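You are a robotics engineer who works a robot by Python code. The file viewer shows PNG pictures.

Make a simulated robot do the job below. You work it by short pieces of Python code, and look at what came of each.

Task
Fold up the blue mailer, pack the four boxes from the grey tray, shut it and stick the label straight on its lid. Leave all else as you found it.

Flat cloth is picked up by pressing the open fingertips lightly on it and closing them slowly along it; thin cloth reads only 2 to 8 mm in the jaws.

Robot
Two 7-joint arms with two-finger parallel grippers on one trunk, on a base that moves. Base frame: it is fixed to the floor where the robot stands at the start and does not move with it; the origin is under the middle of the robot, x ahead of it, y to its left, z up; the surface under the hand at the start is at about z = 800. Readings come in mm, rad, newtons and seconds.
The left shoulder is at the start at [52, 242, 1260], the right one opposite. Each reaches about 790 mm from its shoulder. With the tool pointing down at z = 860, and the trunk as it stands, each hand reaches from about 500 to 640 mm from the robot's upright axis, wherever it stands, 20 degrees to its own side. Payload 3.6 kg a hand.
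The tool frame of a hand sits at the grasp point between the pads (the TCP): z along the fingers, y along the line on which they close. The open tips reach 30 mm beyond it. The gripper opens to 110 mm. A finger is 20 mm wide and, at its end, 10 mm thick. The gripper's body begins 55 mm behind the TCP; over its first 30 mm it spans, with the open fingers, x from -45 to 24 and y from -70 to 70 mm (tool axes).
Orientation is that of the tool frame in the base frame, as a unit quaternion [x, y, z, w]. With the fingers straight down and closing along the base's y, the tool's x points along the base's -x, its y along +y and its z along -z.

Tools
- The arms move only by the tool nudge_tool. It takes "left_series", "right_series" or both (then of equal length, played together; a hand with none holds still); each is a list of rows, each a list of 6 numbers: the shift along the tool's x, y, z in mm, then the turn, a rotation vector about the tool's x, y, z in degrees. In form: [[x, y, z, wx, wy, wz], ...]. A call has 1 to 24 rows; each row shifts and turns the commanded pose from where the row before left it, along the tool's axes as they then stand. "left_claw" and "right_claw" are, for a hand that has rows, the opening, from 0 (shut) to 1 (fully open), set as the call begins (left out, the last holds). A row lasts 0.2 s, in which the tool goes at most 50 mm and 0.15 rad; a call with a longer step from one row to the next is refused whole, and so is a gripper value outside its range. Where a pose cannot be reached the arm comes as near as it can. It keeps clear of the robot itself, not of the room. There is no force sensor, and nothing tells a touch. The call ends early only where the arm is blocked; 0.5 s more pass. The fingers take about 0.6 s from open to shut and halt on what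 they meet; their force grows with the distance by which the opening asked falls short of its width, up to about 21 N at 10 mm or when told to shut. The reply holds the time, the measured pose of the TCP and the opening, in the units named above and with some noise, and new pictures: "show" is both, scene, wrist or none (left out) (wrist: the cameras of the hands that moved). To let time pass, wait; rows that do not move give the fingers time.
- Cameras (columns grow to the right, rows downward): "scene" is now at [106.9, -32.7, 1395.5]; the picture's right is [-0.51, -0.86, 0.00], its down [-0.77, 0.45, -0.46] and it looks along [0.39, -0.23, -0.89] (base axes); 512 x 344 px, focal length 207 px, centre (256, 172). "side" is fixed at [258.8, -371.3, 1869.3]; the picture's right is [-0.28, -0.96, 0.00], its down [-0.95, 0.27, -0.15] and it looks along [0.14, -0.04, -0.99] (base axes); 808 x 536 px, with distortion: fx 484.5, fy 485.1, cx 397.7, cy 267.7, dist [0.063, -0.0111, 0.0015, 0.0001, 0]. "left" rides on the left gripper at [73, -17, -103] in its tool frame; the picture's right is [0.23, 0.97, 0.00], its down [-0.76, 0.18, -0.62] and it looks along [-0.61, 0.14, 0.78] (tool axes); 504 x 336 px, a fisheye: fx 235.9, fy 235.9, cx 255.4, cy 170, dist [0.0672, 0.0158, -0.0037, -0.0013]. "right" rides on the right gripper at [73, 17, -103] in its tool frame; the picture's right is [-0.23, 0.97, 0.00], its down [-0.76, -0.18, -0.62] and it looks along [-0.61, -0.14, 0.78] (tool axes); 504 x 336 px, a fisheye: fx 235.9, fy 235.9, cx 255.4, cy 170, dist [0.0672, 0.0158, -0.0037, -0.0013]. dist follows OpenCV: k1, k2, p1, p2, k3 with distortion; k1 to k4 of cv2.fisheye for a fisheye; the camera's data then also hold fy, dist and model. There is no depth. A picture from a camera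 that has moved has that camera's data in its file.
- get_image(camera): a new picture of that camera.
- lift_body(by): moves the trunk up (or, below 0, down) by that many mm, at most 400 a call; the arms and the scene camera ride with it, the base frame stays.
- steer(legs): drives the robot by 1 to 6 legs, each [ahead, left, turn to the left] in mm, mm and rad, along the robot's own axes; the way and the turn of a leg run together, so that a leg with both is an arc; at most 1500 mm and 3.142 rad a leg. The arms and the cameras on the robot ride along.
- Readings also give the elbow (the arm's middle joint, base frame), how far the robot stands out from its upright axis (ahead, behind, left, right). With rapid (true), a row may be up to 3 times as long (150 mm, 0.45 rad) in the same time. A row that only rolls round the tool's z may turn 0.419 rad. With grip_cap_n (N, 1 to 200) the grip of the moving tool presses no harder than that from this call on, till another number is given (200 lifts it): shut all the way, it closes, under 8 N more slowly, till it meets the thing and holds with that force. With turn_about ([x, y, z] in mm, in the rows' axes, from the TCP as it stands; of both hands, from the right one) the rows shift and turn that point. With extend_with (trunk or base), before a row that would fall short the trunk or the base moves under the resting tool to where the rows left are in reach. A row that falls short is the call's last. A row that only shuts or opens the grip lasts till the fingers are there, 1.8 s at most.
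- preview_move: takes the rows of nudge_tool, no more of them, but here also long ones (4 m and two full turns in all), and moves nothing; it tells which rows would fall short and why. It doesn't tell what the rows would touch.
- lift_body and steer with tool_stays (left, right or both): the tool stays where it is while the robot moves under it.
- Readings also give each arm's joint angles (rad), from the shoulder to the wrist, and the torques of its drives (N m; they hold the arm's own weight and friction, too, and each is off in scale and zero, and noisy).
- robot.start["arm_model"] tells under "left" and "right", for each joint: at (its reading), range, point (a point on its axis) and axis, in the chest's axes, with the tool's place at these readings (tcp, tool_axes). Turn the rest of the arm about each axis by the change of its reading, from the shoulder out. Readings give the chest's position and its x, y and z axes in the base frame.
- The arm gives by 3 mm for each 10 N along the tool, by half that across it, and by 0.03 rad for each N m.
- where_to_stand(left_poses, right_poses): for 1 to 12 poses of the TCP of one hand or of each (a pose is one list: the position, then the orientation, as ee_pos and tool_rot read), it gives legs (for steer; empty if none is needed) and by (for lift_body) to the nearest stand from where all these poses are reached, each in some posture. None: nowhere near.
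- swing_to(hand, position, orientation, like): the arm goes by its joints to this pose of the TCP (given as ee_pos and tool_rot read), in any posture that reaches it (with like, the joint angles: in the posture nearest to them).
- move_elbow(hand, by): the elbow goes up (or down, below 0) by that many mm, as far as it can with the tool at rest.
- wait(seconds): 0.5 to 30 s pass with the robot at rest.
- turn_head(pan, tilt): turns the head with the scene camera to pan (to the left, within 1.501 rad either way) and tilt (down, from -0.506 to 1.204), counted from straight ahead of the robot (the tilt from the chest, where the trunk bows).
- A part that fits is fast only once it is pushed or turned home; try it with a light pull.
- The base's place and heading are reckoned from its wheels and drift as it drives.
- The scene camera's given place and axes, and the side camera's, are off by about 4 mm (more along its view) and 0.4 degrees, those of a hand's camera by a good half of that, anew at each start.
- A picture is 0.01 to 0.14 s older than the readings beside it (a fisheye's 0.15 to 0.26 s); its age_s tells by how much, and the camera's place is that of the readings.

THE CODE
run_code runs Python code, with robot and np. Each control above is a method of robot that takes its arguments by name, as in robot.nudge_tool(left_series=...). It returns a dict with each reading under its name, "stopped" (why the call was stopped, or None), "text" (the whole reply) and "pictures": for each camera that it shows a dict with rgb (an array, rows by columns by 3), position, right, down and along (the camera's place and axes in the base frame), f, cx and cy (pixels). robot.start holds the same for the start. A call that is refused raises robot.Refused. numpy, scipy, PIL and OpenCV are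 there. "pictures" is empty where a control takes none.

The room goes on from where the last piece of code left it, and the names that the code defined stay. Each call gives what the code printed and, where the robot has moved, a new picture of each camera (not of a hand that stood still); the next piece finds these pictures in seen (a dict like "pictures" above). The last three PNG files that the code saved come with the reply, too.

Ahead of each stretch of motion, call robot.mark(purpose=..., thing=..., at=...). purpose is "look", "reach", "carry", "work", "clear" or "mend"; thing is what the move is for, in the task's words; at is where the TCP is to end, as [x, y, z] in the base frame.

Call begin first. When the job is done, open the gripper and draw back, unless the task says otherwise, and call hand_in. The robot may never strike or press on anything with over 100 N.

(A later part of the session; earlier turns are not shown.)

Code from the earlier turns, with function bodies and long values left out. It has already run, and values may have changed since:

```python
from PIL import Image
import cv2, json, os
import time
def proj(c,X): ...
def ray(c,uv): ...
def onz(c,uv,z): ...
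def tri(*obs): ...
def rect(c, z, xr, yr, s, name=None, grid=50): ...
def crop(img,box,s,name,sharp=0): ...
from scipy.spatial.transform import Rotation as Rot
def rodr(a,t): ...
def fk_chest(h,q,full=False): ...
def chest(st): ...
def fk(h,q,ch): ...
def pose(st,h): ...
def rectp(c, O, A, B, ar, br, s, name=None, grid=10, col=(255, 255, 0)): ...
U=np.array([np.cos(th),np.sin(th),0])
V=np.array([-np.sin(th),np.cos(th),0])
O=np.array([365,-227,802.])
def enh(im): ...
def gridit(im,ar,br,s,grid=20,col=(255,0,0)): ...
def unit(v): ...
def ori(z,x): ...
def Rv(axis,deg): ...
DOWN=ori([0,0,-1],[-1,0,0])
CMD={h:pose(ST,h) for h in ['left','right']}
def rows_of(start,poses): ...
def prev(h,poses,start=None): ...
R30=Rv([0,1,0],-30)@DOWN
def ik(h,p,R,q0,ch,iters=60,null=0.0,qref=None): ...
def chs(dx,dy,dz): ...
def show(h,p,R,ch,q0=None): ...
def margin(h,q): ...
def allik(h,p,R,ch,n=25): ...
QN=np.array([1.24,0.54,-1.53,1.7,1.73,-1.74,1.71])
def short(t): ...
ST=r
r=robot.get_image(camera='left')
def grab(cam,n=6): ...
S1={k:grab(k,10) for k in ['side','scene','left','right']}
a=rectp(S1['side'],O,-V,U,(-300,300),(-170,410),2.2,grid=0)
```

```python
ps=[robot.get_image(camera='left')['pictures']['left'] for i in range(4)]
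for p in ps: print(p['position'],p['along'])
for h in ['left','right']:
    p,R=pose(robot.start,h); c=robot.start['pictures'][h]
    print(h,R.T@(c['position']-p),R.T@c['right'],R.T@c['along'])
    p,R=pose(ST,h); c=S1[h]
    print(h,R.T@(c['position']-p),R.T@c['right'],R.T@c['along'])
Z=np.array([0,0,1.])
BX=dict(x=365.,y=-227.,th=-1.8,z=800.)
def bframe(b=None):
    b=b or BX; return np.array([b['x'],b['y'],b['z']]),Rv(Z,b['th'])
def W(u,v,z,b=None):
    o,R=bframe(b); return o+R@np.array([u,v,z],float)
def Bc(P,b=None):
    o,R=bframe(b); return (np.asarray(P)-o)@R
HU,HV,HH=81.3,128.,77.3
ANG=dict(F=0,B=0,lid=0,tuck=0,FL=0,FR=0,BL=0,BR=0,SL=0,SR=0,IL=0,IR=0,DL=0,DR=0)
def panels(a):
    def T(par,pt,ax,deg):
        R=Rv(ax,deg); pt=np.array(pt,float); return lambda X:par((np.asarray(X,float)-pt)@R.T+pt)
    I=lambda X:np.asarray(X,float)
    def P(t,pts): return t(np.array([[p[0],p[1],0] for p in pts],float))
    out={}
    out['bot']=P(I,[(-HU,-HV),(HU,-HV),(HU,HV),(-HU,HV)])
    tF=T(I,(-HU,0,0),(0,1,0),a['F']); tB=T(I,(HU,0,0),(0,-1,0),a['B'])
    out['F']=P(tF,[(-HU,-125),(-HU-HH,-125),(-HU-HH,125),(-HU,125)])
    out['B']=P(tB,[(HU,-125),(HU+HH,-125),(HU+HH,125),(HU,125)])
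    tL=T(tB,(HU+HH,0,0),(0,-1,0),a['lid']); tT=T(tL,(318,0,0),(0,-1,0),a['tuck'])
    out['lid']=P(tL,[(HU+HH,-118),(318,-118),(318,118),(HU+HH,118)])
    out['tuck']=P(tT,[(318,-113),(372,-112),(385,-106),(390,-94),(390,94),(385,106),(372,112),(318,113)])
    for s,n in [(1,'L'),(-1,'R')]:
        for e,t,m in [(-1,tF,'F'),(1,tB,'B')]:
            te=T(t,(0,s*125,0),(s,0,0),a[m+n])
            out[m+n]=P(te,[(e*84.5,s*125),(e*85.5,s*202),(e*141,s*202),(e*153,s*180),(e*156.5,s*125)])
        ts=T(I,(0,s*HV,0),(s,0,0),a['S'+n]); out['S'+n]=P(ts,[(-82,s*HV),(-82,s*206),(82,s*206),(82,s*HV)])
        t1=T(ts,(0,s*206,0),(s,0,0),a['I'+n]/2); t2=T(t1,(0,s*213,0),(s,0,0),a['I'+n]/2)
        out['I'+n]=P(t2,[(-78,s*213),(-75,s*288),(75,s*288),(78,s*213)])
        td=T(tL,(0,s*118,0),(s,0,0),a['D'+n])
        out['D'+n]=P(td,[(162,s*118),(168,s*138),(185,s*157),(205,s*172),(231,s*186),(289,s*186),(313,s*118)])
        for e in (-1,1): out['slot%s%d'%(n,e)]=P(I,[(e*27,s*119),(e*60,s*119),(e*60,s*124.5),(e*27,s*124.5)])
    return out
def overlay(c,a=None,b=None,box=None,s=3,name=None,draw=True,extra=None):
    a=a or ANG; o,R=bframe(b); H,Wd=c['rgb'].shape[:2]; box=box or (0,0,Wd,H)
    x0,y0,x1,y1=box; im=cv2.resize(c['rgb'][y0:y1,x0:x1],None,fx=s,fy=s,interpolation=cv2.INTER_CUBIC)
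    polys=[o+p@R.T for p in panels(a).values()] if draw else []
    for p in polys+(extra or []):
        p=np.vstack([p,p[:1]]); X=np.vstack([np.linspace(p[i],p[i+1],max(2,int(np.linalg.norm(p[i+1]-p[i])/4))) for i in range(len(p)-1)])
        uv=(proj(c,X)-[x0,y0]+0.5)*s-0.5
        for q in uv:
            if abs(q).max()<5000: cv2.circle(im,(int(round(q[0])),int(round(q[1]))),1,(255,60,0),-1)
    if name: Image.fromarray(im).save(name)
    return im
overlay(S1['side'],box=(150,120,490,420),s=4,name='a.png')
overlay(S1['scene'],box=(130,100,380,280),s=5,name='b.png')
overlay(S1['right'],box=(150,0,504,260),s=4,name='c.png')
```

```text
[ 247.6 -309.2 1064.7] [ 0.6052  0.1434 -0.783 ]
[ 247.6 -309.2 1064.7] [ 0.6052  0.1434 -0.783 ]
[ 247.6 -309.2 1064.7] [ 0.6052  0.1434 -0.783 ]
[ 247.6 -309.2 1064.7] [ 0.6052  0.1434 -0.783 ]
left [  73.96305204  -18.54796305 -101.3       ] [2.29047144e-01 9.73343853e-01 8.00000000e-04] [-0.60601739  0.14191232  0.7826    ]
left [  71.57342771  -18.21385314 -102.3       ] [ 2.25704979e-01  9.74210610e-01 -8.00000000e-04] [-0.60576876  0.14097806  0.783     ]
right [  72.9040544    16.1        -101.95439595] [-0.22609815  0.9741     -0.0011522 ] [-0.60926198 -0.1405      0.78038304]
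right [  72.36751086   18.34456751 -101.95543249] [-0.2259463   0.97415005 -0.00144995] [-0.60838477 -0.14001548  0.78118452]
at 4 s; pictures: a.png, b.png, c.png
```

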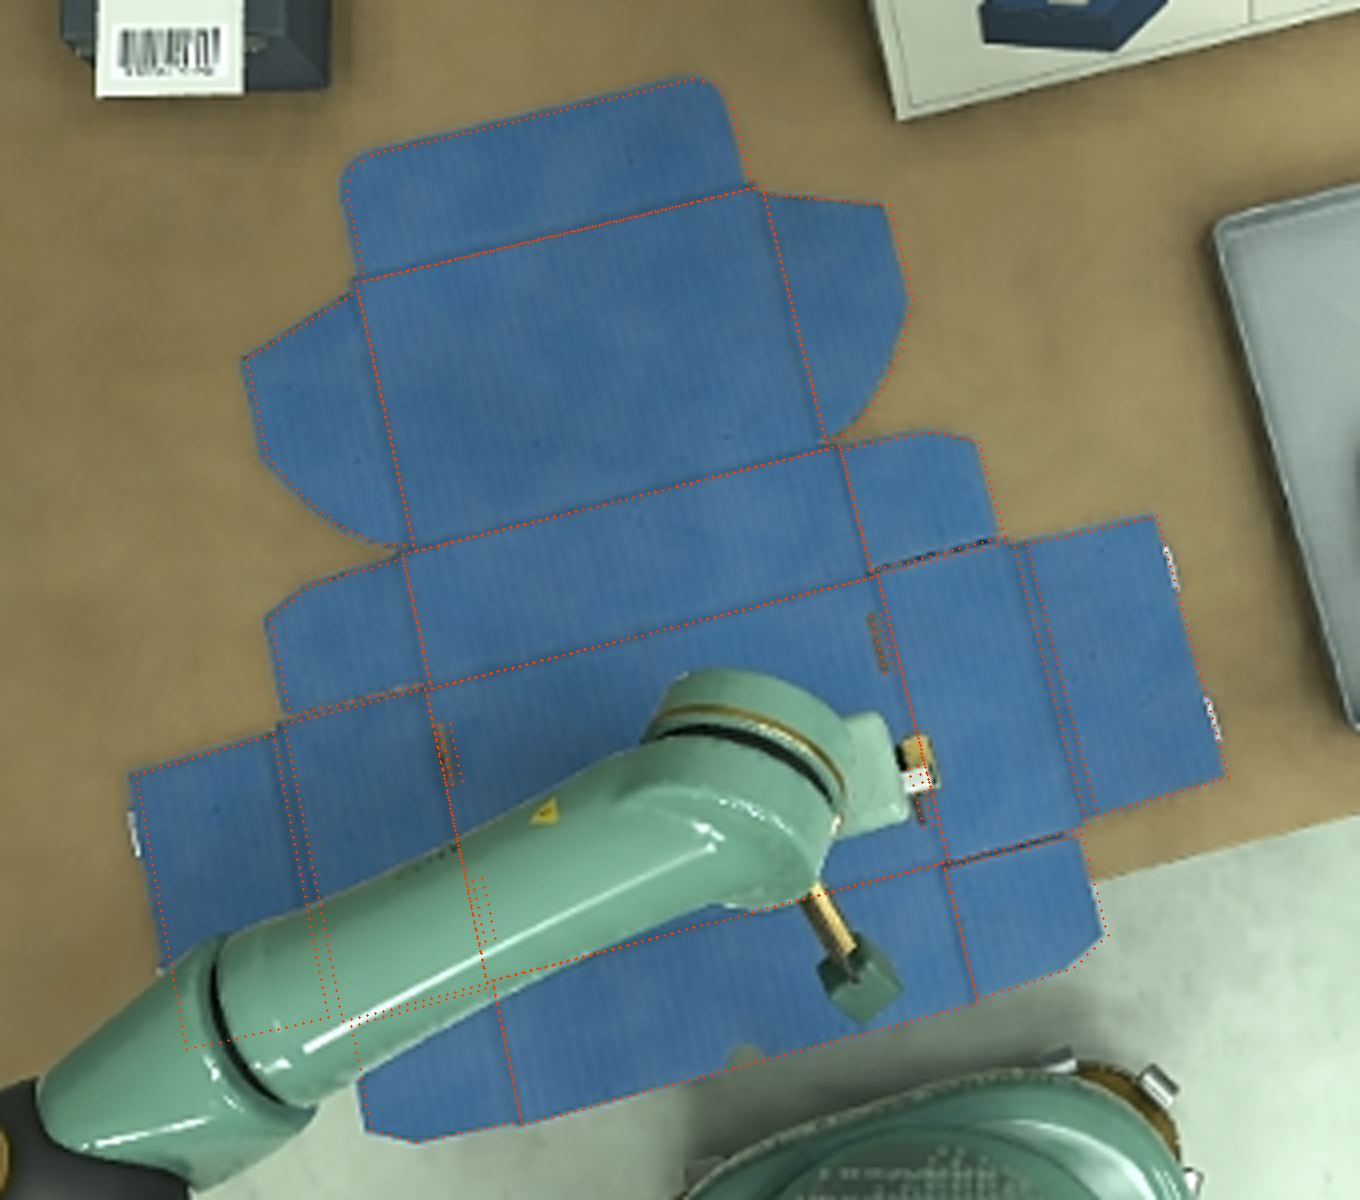

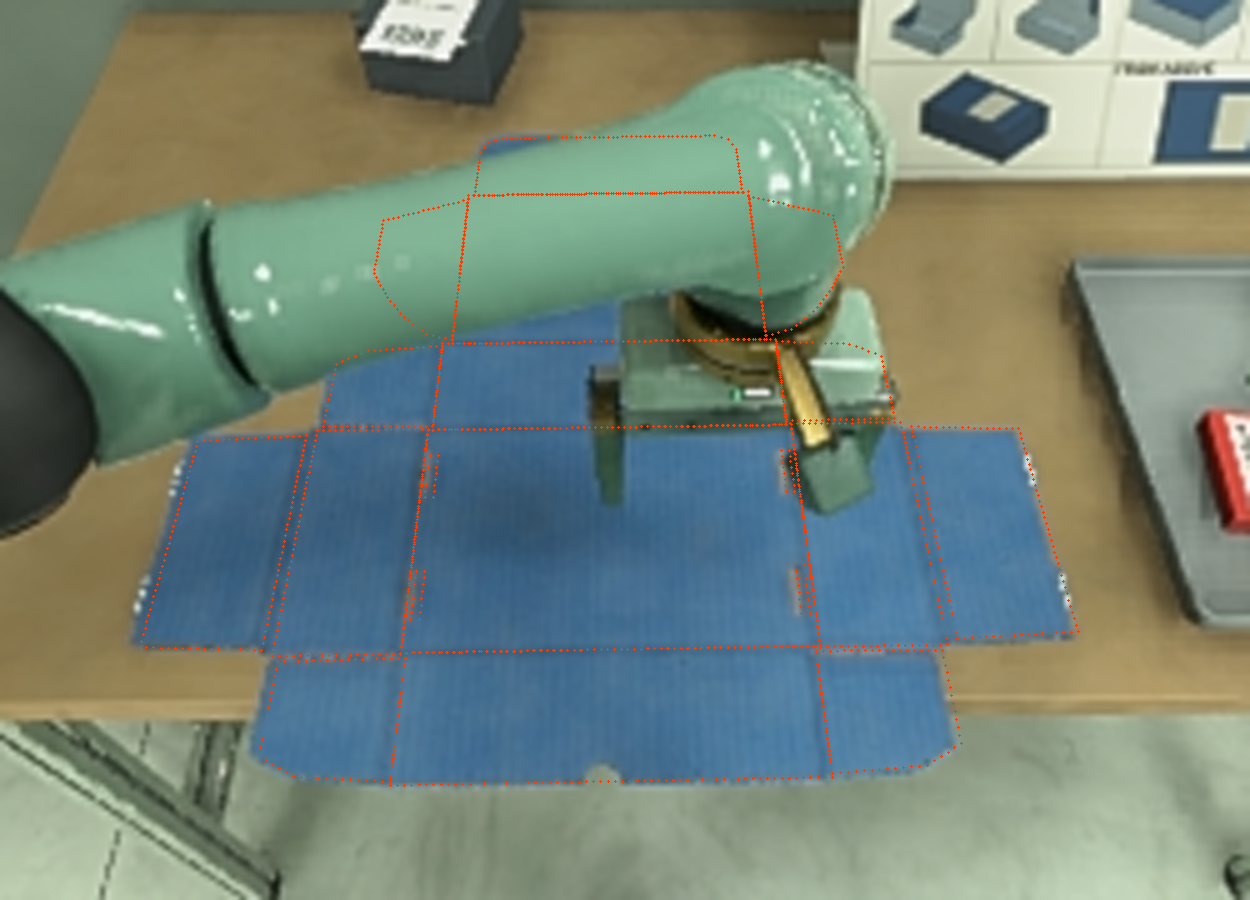

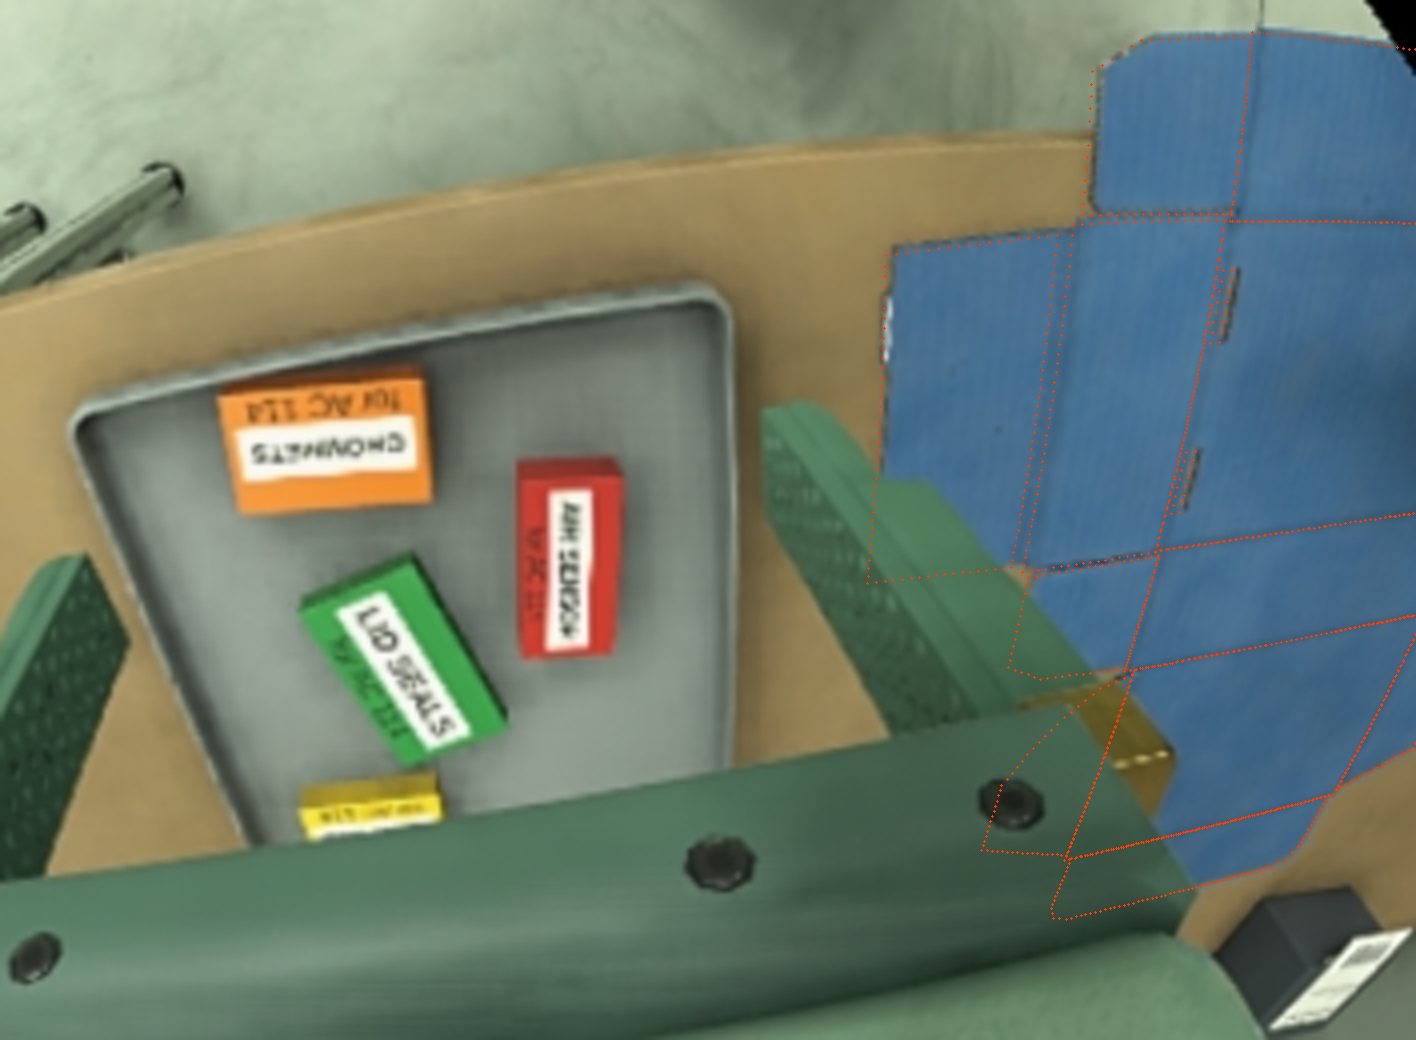

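```python
BX['y']=-226.
from scipy.spatial.transform import Slerp
LOG=[]
def resync(st,hs=('left','right')):
    for h in hs: CMD[h]=pose(st,h)
def seg(a,b,n):
    rv=Rot.from_matrix(a[1].T@b[1]).as_rotvec()
    return [(a[0]+(b[0]-a[0])*k/n,a[1]@Rot.from_rotvec(rv*k/n).as_matrix()) for k in range(1,n+1)]
def nsteps(a,b,step):
    ang=np.linalg.norm(Rot.from_matrix(a[1].T@b[1]).as_rotvec())
    return max(1,int(np.ceil(max(np.linalg.norm(b[0]-a[0])/step,ang/0.145)-1e-6)))
def path(h,wps,start=None):
    # wps: (pos,R,step)
    cur=start or CMD[h]; out=[]
    for w in wps:
        b=(np.array(w[0],float),w[1]); out+=seg(cur,b,nsteps(cur,b,w[2] if len(w)>2 else 40)); cur=b
    return out
def run(left=None,right=None,lc=None,rc=None,check=True,**kw):
    global ST
    P={h:list(p) for h,p in (('left',left),('right',right)) if p is not None}
    n=max(len(p) for p in P.values())
    for h in P:
        if not P[h]: P[h]=[CMD[h]]
        P[h]+= [P[h][-1]]*(n-len(P[h]))
    nch=int(np.ceil(n/24)); 
    for i in range(0,n,24):
        a={h+'_series':rows_of(CMD[h],P[h][i:i+24]) for h in P}
        if check:
            t=robot.preview_move(**a)['text']
            if 'every row is in reach' not in t: print('PREVIEW',i,t); raise RuntimeError('preview')
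        if i==0:
            if lc is not None: a['left_claw']=float(lc)
            if rc is not None: a['right_claw']=float(rc)
        r=robot.nudge_tool(**a,**kw); ST=r
        for h in P: CMD[h]=P[h][i:i+24][-1]
        for h in P:
            p,R=pose(r,h); LOG.append((h,CMD[h],p,R))
            print(h,'box',Bc(p).round(1),'err',(p-CMD[h][0]).round(1),np.degrees(Rot.from_matrix(R@CMD[h][1].T).as_rotvec()).round(1),'w',r[h+'_gripper_width'],'q',np.round(r[h+'_joint angles'],2))
        if r['stopped']:
            print('STOPPED',r['stopped'],r['text']); raise RuntimeError('stopped')
    return r
def mark(purpose,thing,at): robot.mark(purpose=purpose,thing=thing,at=[float(round(a,1)) for a in at])
def tipT(tip,R,off=(0,0,30)): return np.asarray(tip,float)-R@np.array(off,float)
resync(ST)
for h in CMD:
    R=CMD[h][1]; CMD[h]=(S1[h]['position']-R@np.array([73,-17.3 if h=='left' else 17.3,-102.3]),R); print(CMD[h][0],ST[h+'_ee_pos'])
RB=bframe()[1]; D0=RB@DOWN
pin=W(20,70,30)
mark('reach','blue mailer (hold its bottom down)',pin-[0,0,5])
run(left=path('left',[(W(12,50,75),D0,40),(pin+[0,0,8],D0,25),(pin-[0,0,5],D0,5)]),lc=0.92)
print(ST['left_joint torques'],ST['chest position'])
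```

```text
[ 320.53021628 -291.60813957  962.4       ] [319.1, -290.7, 962.4]
[ 247.12970834 -683.55417029 1041.55417029] [246.5, -684.6, 1041.9]
left box [19.  70.2 31.8] err [-1.   0.3  6.8] [ 0.   0.1 -0. ] w 100.8 q [ 0.98  0.24 -1.3   1.28  1.46 -1.76  1.5 ]
[8.08, 0.33, 1.59, -1.29, -0.41, 0.39, -0.14] [-56.0, -222.3, 1260.8]
at 6 s; pictures: scene, left, side
```

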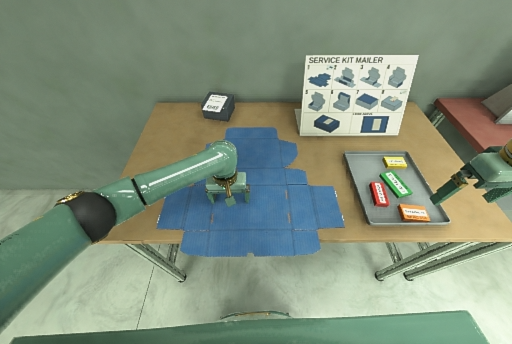

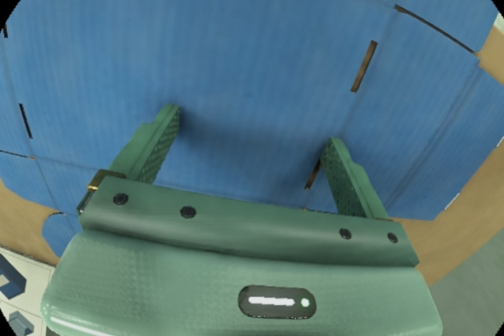

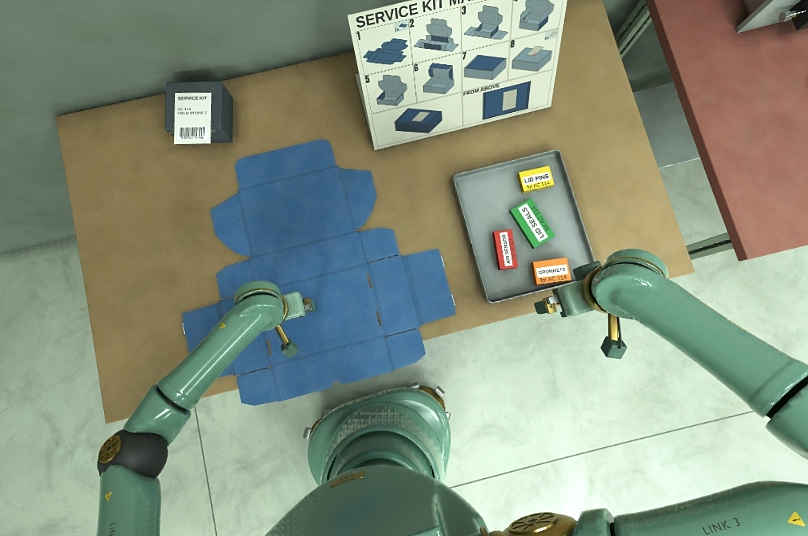

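```python
def tcp(h):
    c=robot.get_image(camera=h)['pictures'][h]; R=pose(ST,h)[1]
    return c['position']-R@np.array([73,-17.3 if h=='left' else 17.3,-102.3])
print(Bc(tcp('left')))
BX['z']=801.
S2={'left':grab('left',8)}
overlay(S2['left'],s=3,name='a.png')
RF=RB@Rv([0,1,0],-35)@DOWN
E=(-10,0,30)
def farc(phi,r=60,v=-95): return tipT(W(-HU-r*np.cos(np.radians(phi)),v,r*np.sin(np.radians(phi))),RF,E)
pre=tipT(W(-172,-120,70),RF,E)
ch=chest(ST)
q=show('right',pre,RF,ch,QN)
for p in [tipT(W(-168,-95,-10),RF,E),farc(-35),farc(0),farc(60),farc(120)]: q=show('right',p,RF,ch,q)
```

```text
[18.62565049 69.8785443  33.1536886 ]
right [ 164. -340.  890.] err 0.2 0.0 [-0.14  0.46 -0.97  2.43  0.18 -1.97  1.63] elbow [ -83. -580.  972.]
right [ 169. -315.  810.] err 0.0 0.0 [-0.19  0.36 -0.93  2.12 -0.06 -1.61  1.53] elbow [-100. -553.  966.]
right [ 206. -316.  785.] err 0.0 0.0 [-0.12  0.32 -0.86  1.99 -0.03 -1.5   1.45] elbow [ -81. -540.  959.]
right [ 195. -316.  820.] err 0.0 0.0 [-0.18  0.3  -0.85  2.12 -0.01 -1.61  1.42] elbow [ -96. -537.  961.]
right [ 225. -317.  872.] err 0.0 0.0 [-0.1   0.24 -0.79  2.24  0.16 -1.83  1.37] elbow [ -73. -519.  953.]
right [ 285. -319.  872.] err 0.0 0.0 [ 0.09  0.24 -0.75  2.11  0.31 -1.83  1.37] elbow [ -15. -519.  952.]
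at 6 s; pictures: a.png
```

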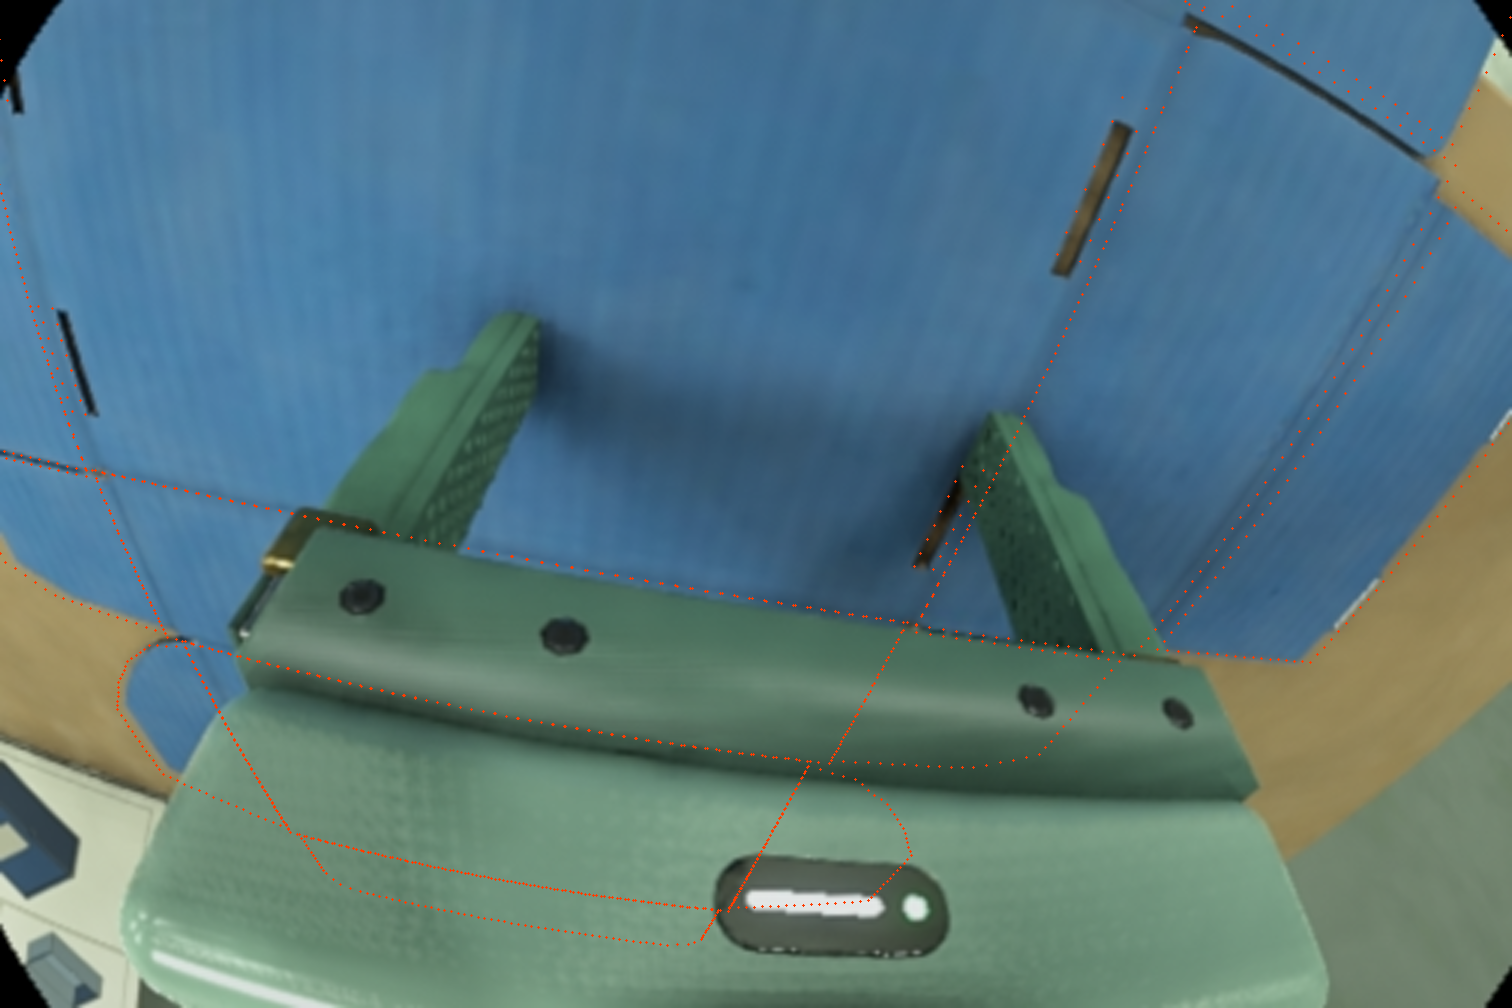

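```python
M=np.diag([1,-1,1.])
def mir(p,R): 
    q=np.array(p,float); q[1]=2*(-222.3)-q[1]; return q,M@R@M
for tilt,lean in [(35,0),(33,20),(30,25)]:
    RF=RB@Rv([0,1,0],-tilt)@DOWN@Rv([1,0,0],-lean)
    ps=[(tipT(W(-172,-130,70),RF,E),RF),(tipT(W(-166,-95,-10),RF,E),RF)]+[(farc(a),RF) for a in (-35,0,30,60,90,120)]
    print(tilt,lean,RF[:,2].round(2),prev('left',[(CMD['left'][0]+[0,40,60],CMD['left'][1])]+[mir(*p) for p in ps])[:300])
```

```text
35 0 [ 0.57 -0.02 -0.82] left hand would fall short: row 2, 3, 6 (row 2: the arm would meet the robot's body; short by 36.0 mm and 0.105 rad; another posture of the arm reaches the last pose; with extend_with the robot looks for a place from which the rows are in reach)
33 20 [ 0.52  0.33 -0.79] every row is in reach
30 25 [ 0.47  0.41 -0.78] every row is in reach
at 6 s; pictures: scene, side
```

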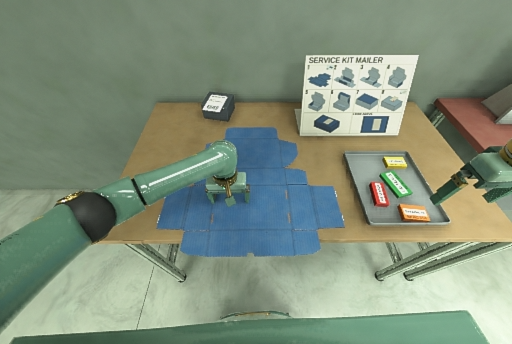

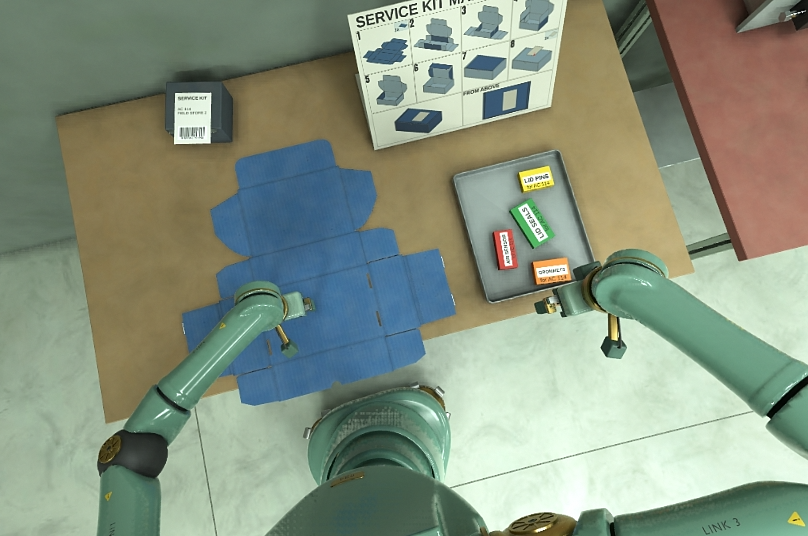

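```python
RF=RB@Rv([0,1,0],-33)@DOWN@Rv([1,0,0],-22)
pre=tipT(W(-165,-150,80),RF,E)
q=show('right',pre,RF,chest(ST),QN)
mark('reach','blue mailer front wall',tipT(W(-166,-90,-10),RF,E))
def swing(h,p,R,like=None):
    global ST
    kw={} if like is None else {'like':[float(a) for a in like]}
    r=robot.swing_to(hand=h,position=[float(a) for a in p],orientation=[float(a) for a in Rot.from_matrix(R).as_quat()],**kw); ST=r
    CMD[h]=(np.array(p,float),R); pm,Rm=pose(r,h)
    print(h,'box',Bc(pm).round(1),'err',(pm-p).round(1),np.degrees(Rot.from_matrix(Rm@R.T).as_rotvec()).round(1),r['stopped'],np.round(r[h+'_joint angles'],2),r['clock'])
swing('right',pre,RF,q)
print(Bc(ST['left_ee_pos']),ST['chest position'])
```

```text
right [ 171. -381.  899.] err 3.8 0.009 [-0.18  0.93 -0.74  2.51  0.38 -1.21  1.43] elbow [ -69. -701. 1058.]
Traceback (most recent call last):
  File "code16", line 12, in <module>
    swing('right',pre,RF,q)
    ~~~~~^^^^^^^^^^^^^^^^^^
  File "code16", line 9, in swing
    r=robot.swing_to(hand=h,position=[float(a) for a in p],orientation=[float(a) for a in Rot.from_matrix(R).as_quat()],**kw); ST=r
Refused: it found no way there; nothing moved
at 6 s; pictures: scene, side
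```

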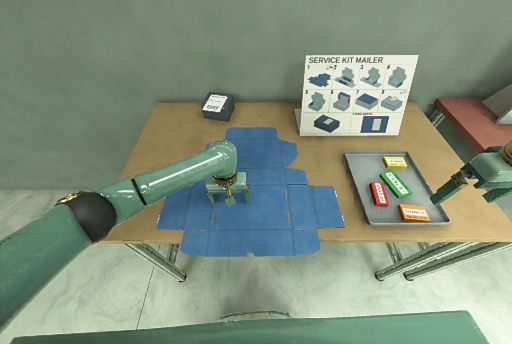

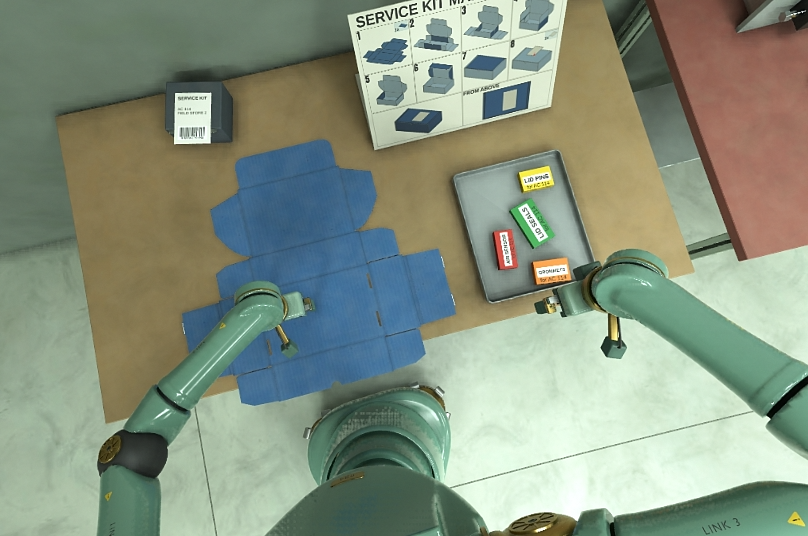

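```python
ch=chest(ST); q0=np.array(ST['right_joint angles'])
for p,R in [(np.array([200,-420,900.]),RB@Rv([0,1,0],-15)@DOWN@Rv([1,0,0],-8)),(np.array([215,-440,910.]),D0)]:
    q=show('right',p,R,ch,QN)
    for s in np.linspace(0,1,7): 
        P,T,pts,_=fk('right',q0+(q-q0)*s,ch); print('  ',P.round(),T[:,2].round(2),pts[3].round())
```

```text
right [ 200. -420.  900.] err 0.1 0.0 [ 0.61  1.05 -1.26  2.45  1.04 -1.63  1.86] elbow [  63. -720. 1108.]
   [ 245. -684. 1041.] [ 0. -0. -1.] [   7. -748. 1384.]
   [ 212. -677.  993.] [-0.05  0.   -1.  ] [  -8. -766. 1336.]
   [ 191. -649.  950.] [-0.06  0.   -1.  ] [ -14. -775. 1284.]
   [ 183. -605.  916.] [-0.04  0.01 -1.  ] [  -8. -775. 1233.]
   [ 184. -550.  895.] [ 0.02  0.03 -1.  ] [   7. -765. 1184.]
   [ 192. -487.  889.] [ 0.13  0.06 -0.99] [  32. -746. 1142.]
   [ 200. -420.  900.] [ 0.26  0.13 -0.96] [  63. -720. 1108.]
right [ 215. -440.  910.] err 0.0 0.0 [ 0.93  0.99 -1.38  2.3   1.57 -1.82  1.9 ] elbow [ 113. -709. 1134.]
   [ 245. -684. 1041.] [ 0. -0. -1.] [   7. -748. 1384.]
   [ 213. -675. 1000.] [-0.06  0.05 -1.  ] [ -13. -767. 1334.]
   [ 195. -644.  961.] [-0.11  0.09 -0.99] [ -16. -776. 1280.]
   [ 189. -599.  931.] [-0.14  0.11 -0.98] [  -2. -774. 1228.]
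   [ 193. -546.  912.] [-0.15  0.1  -0.98] [  26. -761. 1183.]
   [ 202. -491.  905.] [-0.1   0.05 -0.99] [  66. -739. 1151.]
   [ 215. -440.  910.] [-0.  0. -1.] [ 113. -709. 1134.]
at 6 s; pictures: none, as the robot has not moved
```

```python
p=np.array([205,-415,895.]); R=RB@Rv([0,1,0],-15)@DOWN@Rv([1,0,0],-8)
q=show('right',p,R,ch,QN)
swing('right',p,R,q)
print(Bc(ST['left_ee_pos']),ST['chest position'])
P1=path('right',[(tipT(W(-168,-105,15),RF,E),RF,35),(tipT(W(-166,-90,-15),RF,E),RF,25),(farc(-35,v=-90),RF,20)])
P2=[(farc(a,v=-90),RF) for a in list(range(-25,111,9))]
print(len(P1),len(P2),prev('right',P1+P2[::2]))
```

```text
right [ 205. -415.  895.] err 0.1 0.0 [ 0.61  1.02 -1.26  2.43  1.04 -1.63  1.86] elbow [  67. -714. 1102.]
right box [-155.4 -194.9   94.7] err [-1.4 -0.9  0.7] [-0.1 -0.2 -0.2] None [ 0.62  1.02 -1.27  2.43  1.03 -1.63  1.86] 9.0
[19.1033009  70.23470577 30.8       ] [-55.9, -222.2, 1261.2]
9 16 every row is in reach
at 9 s; pictures: scene, right, side
```

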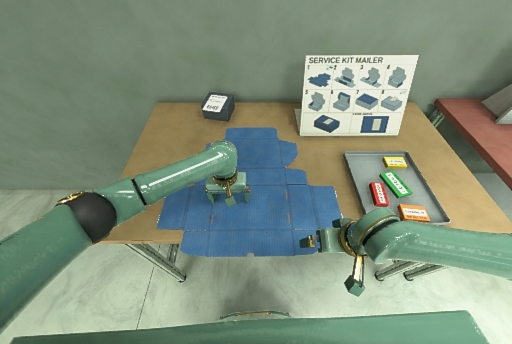

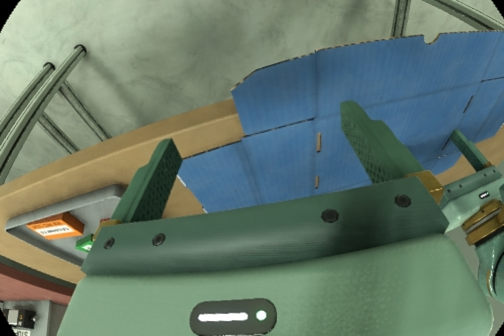

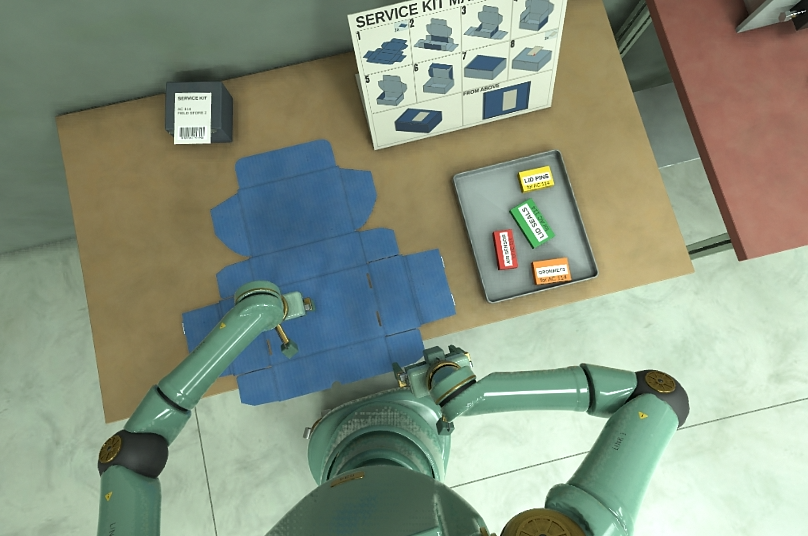

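```python
def Ew(u,v,z): return tipT(W(u,v,z),RF,E)
P1=path('right',[(Ew(-172,-108,15),RF,35),(Ew(-163,-92,-18),RF,25),(Ew(-144,-90,-30),RF,15)])
run(right=P1,rc=0)
mark('work','blue mailer front wall',farc(110,61,-90))
P2=path('right',[(Ew(-143,-90,3),RF,11)])+[(farc(a,61,-90),RF) for a in np.linspace(13,110,11)]
run(right=P2)
ANG['F']=110
overlay(grab('side',3),box=(150,220,490,440),s=4,name='a.png')
```

```text
right box [-166.2 -102.7  -12. ] err [ 1.3 -1.5  0.1] [-0.1  0.2 -0. ] w 0.0 q [ 0.35  0.76 -1.41  2.07  0.09 -1.08  1.83]
right box [ -85.  -102.6   74.9] err [-1.1 -1.3 -0.3] [ 0.1 -0.1  0.2] w 0.0 q [ 0.59  0.8  -1.3   2.2   0.53 -1.23  1.7 ]
at 15 s; pictures: scene, right, side, a.png
```

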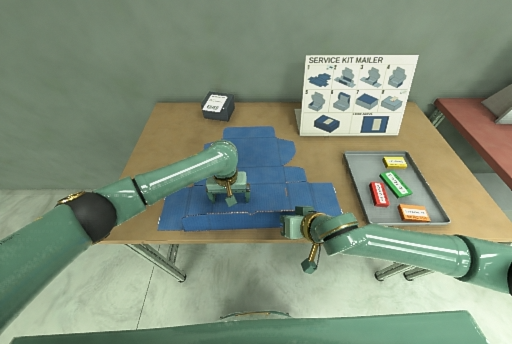

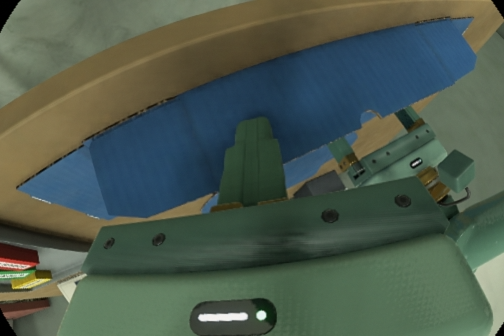

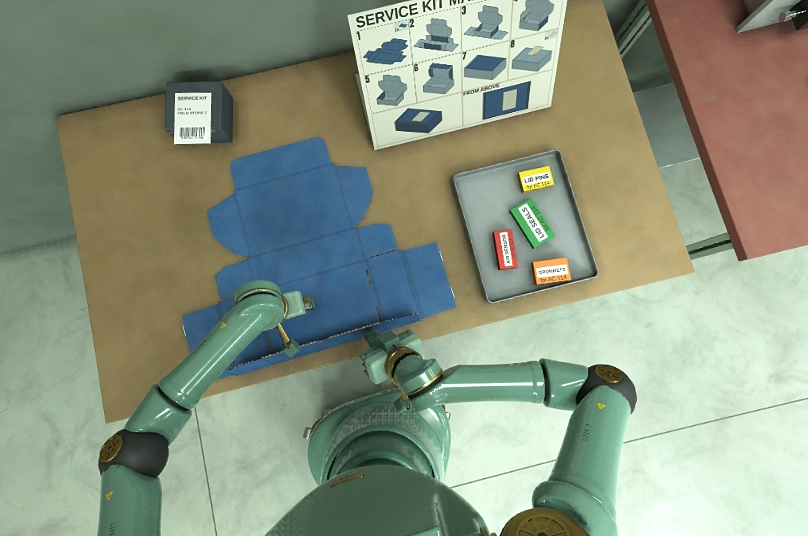

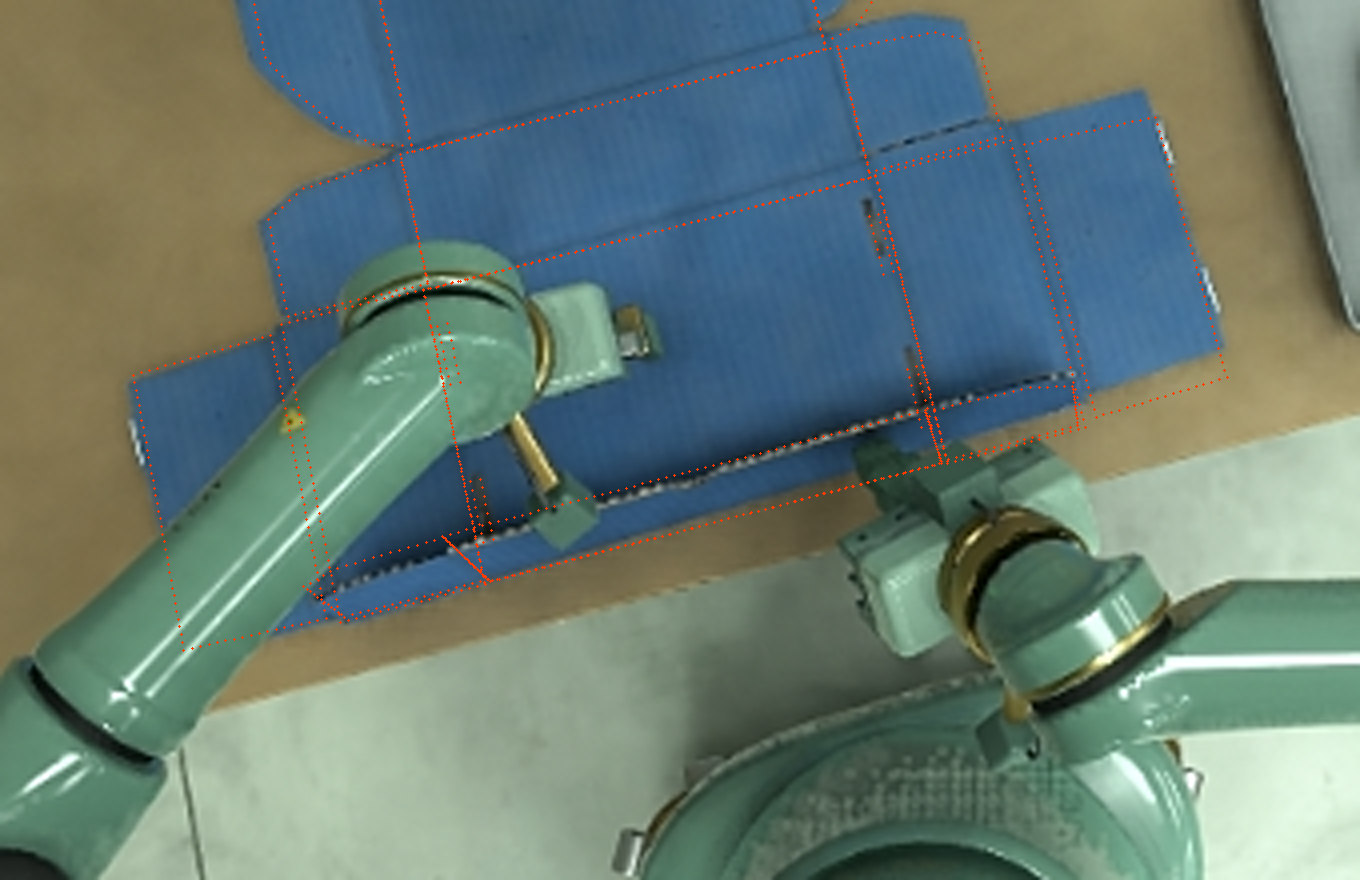

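```python
print(ST['right_joint torques'])
mark('work','blue mailer front wall',farc(65,61,-90))
run(right=[(farc(a,61,-90),RF) for a in (95,80,65)])
print(ST['right_joint torques'])
def mpt(name,i,a,b): 
    o,R=bframe(b); return o+R@panels(a)[name][i]
# edge-based fit of bottom pose on flat parts via blue silhouette
def bluemask(im):
    f=im.astype(np.float32); return (f[...,2]-f[...,0]>35)&(f[...,2]-f[...,1]>12)
def robotmask(im):
    f=cv2.GaussianBlur(im,(0,0),0.8).astype(np.float32); return ((f[...,1]-f[...,0]>17)&(f[...,1]-f[...,2]>0))|(f.sum(-1)<150)
def render(c,a,b,s=2):
    o,R=bframe(b); H,Wd=c['rgb'].shape[:2]; m=np.zeros((H*s,Wd*s),np.uint8)
    for k,p in panels(a).items():
        if k.startswith('slot'): continue
        p=o+p@R.T; p=np.vstack([p,p[:1]]); n=8 if c.get('model')=='fisheye' else 2
        X=np.vstack([np.linspace(p[i],p[i+1],n) for i in range(len(p)-1)])
        uv=(proj(c,X)+0.5)*s-0.5
        cv2.fillPoly(m,[np.round(np.clip(uv,-5000,5000)*16).astype(np.int32)],255,cv2.LINE_8,4)
    m=cv2.morphologyEx(m,cv2.MORPH_CLOSE,np.ones((3*s+1,3*s+1),np.uint8))
    return cv2.resize(m,(Wd,H),interpolation=cv2.INTER_AREA).astype(np.float32)/255
from scipy.optimize import minimize
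def silfit(cs,keys,a=None,b=None):
    a=dict(a or ANG); b=dict(b or BX)
    D=[(c,cv2.GaussianBlur(bluemask(c['rgb']).astype(np.float32),(0,0),0.7),1-cv2.dilate((robotmask(c['rgb'])&~bluemask(c['rgb'])).astype(np.uint8),np.ones((3,3)))) for c in cs]
    sc=np.array([0.4 if k=='th' else 1.5 if k in b else 3 for k in keys]); x0=np.array([b[k] if k in b else a[k] for k in keys],float)
    def f(x):
        for k,v in zip(keys,x0+x*sc): (b if k in b else a)[k]=float(v)
        return sum((np.abs(render(c,a,b)-m)*w).sum() for c,m,w in D)
    r=minimize(f,np.zeros(len(keys)),method='Nelder-Mead',options=dict(initial_simplex=np.vstack([np.zeros(len(keys)),3*np.eye(len(keys))]),xatol=0.1,fatol=0.5,maxfev=120*len(keys))); f(r.x)
    print({k:round((b if k in b else a)[k],1) for k in keys},round(r.fun)); return a,b
C={k:grab(k,4) for k in ['side','scene','right','left']}
t=time.time(); ANG['F']=80
print('ref'); A0=dict(ANG,F=0); silfit([S1['side']],['x','y','th'],A0)
a,b=silfit([C['side']],['x','y','th']); print(time.time()-t)
```

```text
[8.45, 4.66, 4.53, 2.08, -0.66, -0.33, 0.05]
right box [-130.2 -103.5   74. ] err [ 0.3 -2.3  0.8] [-0.1 -0.1 -0.1] w 0.0 q [ 0.5   0.82 -1.34  2.3   0.41 -1.31  1.79]
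[7.44, 3.04, 3.4, 4.76, -0.44, 0.15, 0.02]
ref
{'x': 365.6, 'y': -224.1, 'th': -1.5} 2724
{'x': 369.3, 'y': -225.9, 'th': 0.2} 4755
2.299670457839966
at 16 s; pictures: scene, right, side
```

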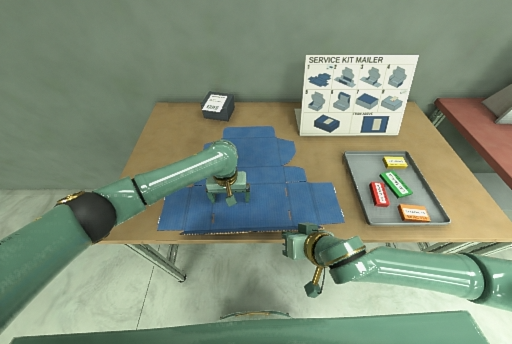

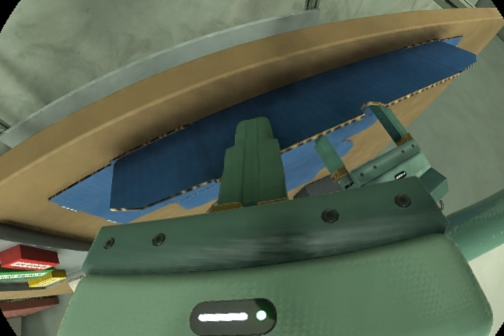

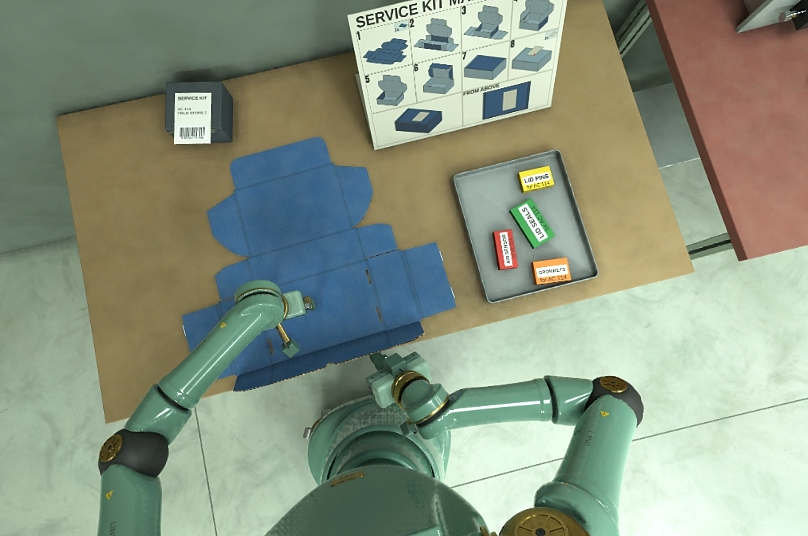

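```python
a,b=silfit([C['side']],['x','y','th','F'])
BX.update(x=b['x']-0.6,y=b['y']-1.9,th=b['th']-0.2); ANG.update(a)
overlay(C['side'],box=(150,220,490,440),s=4,name='a.png',b=b)
overlay(C['right'],s=3,name='b.png')
overlay(C['scene'],box=(130,100,380,280),s=5,name='c.png')
```

```text
{'x': 371.2, 'y': -226.1, 'th': 0.3, 'F': 63.3} 2949
at 16 s; pictures: a.png, b.png, c.png
```

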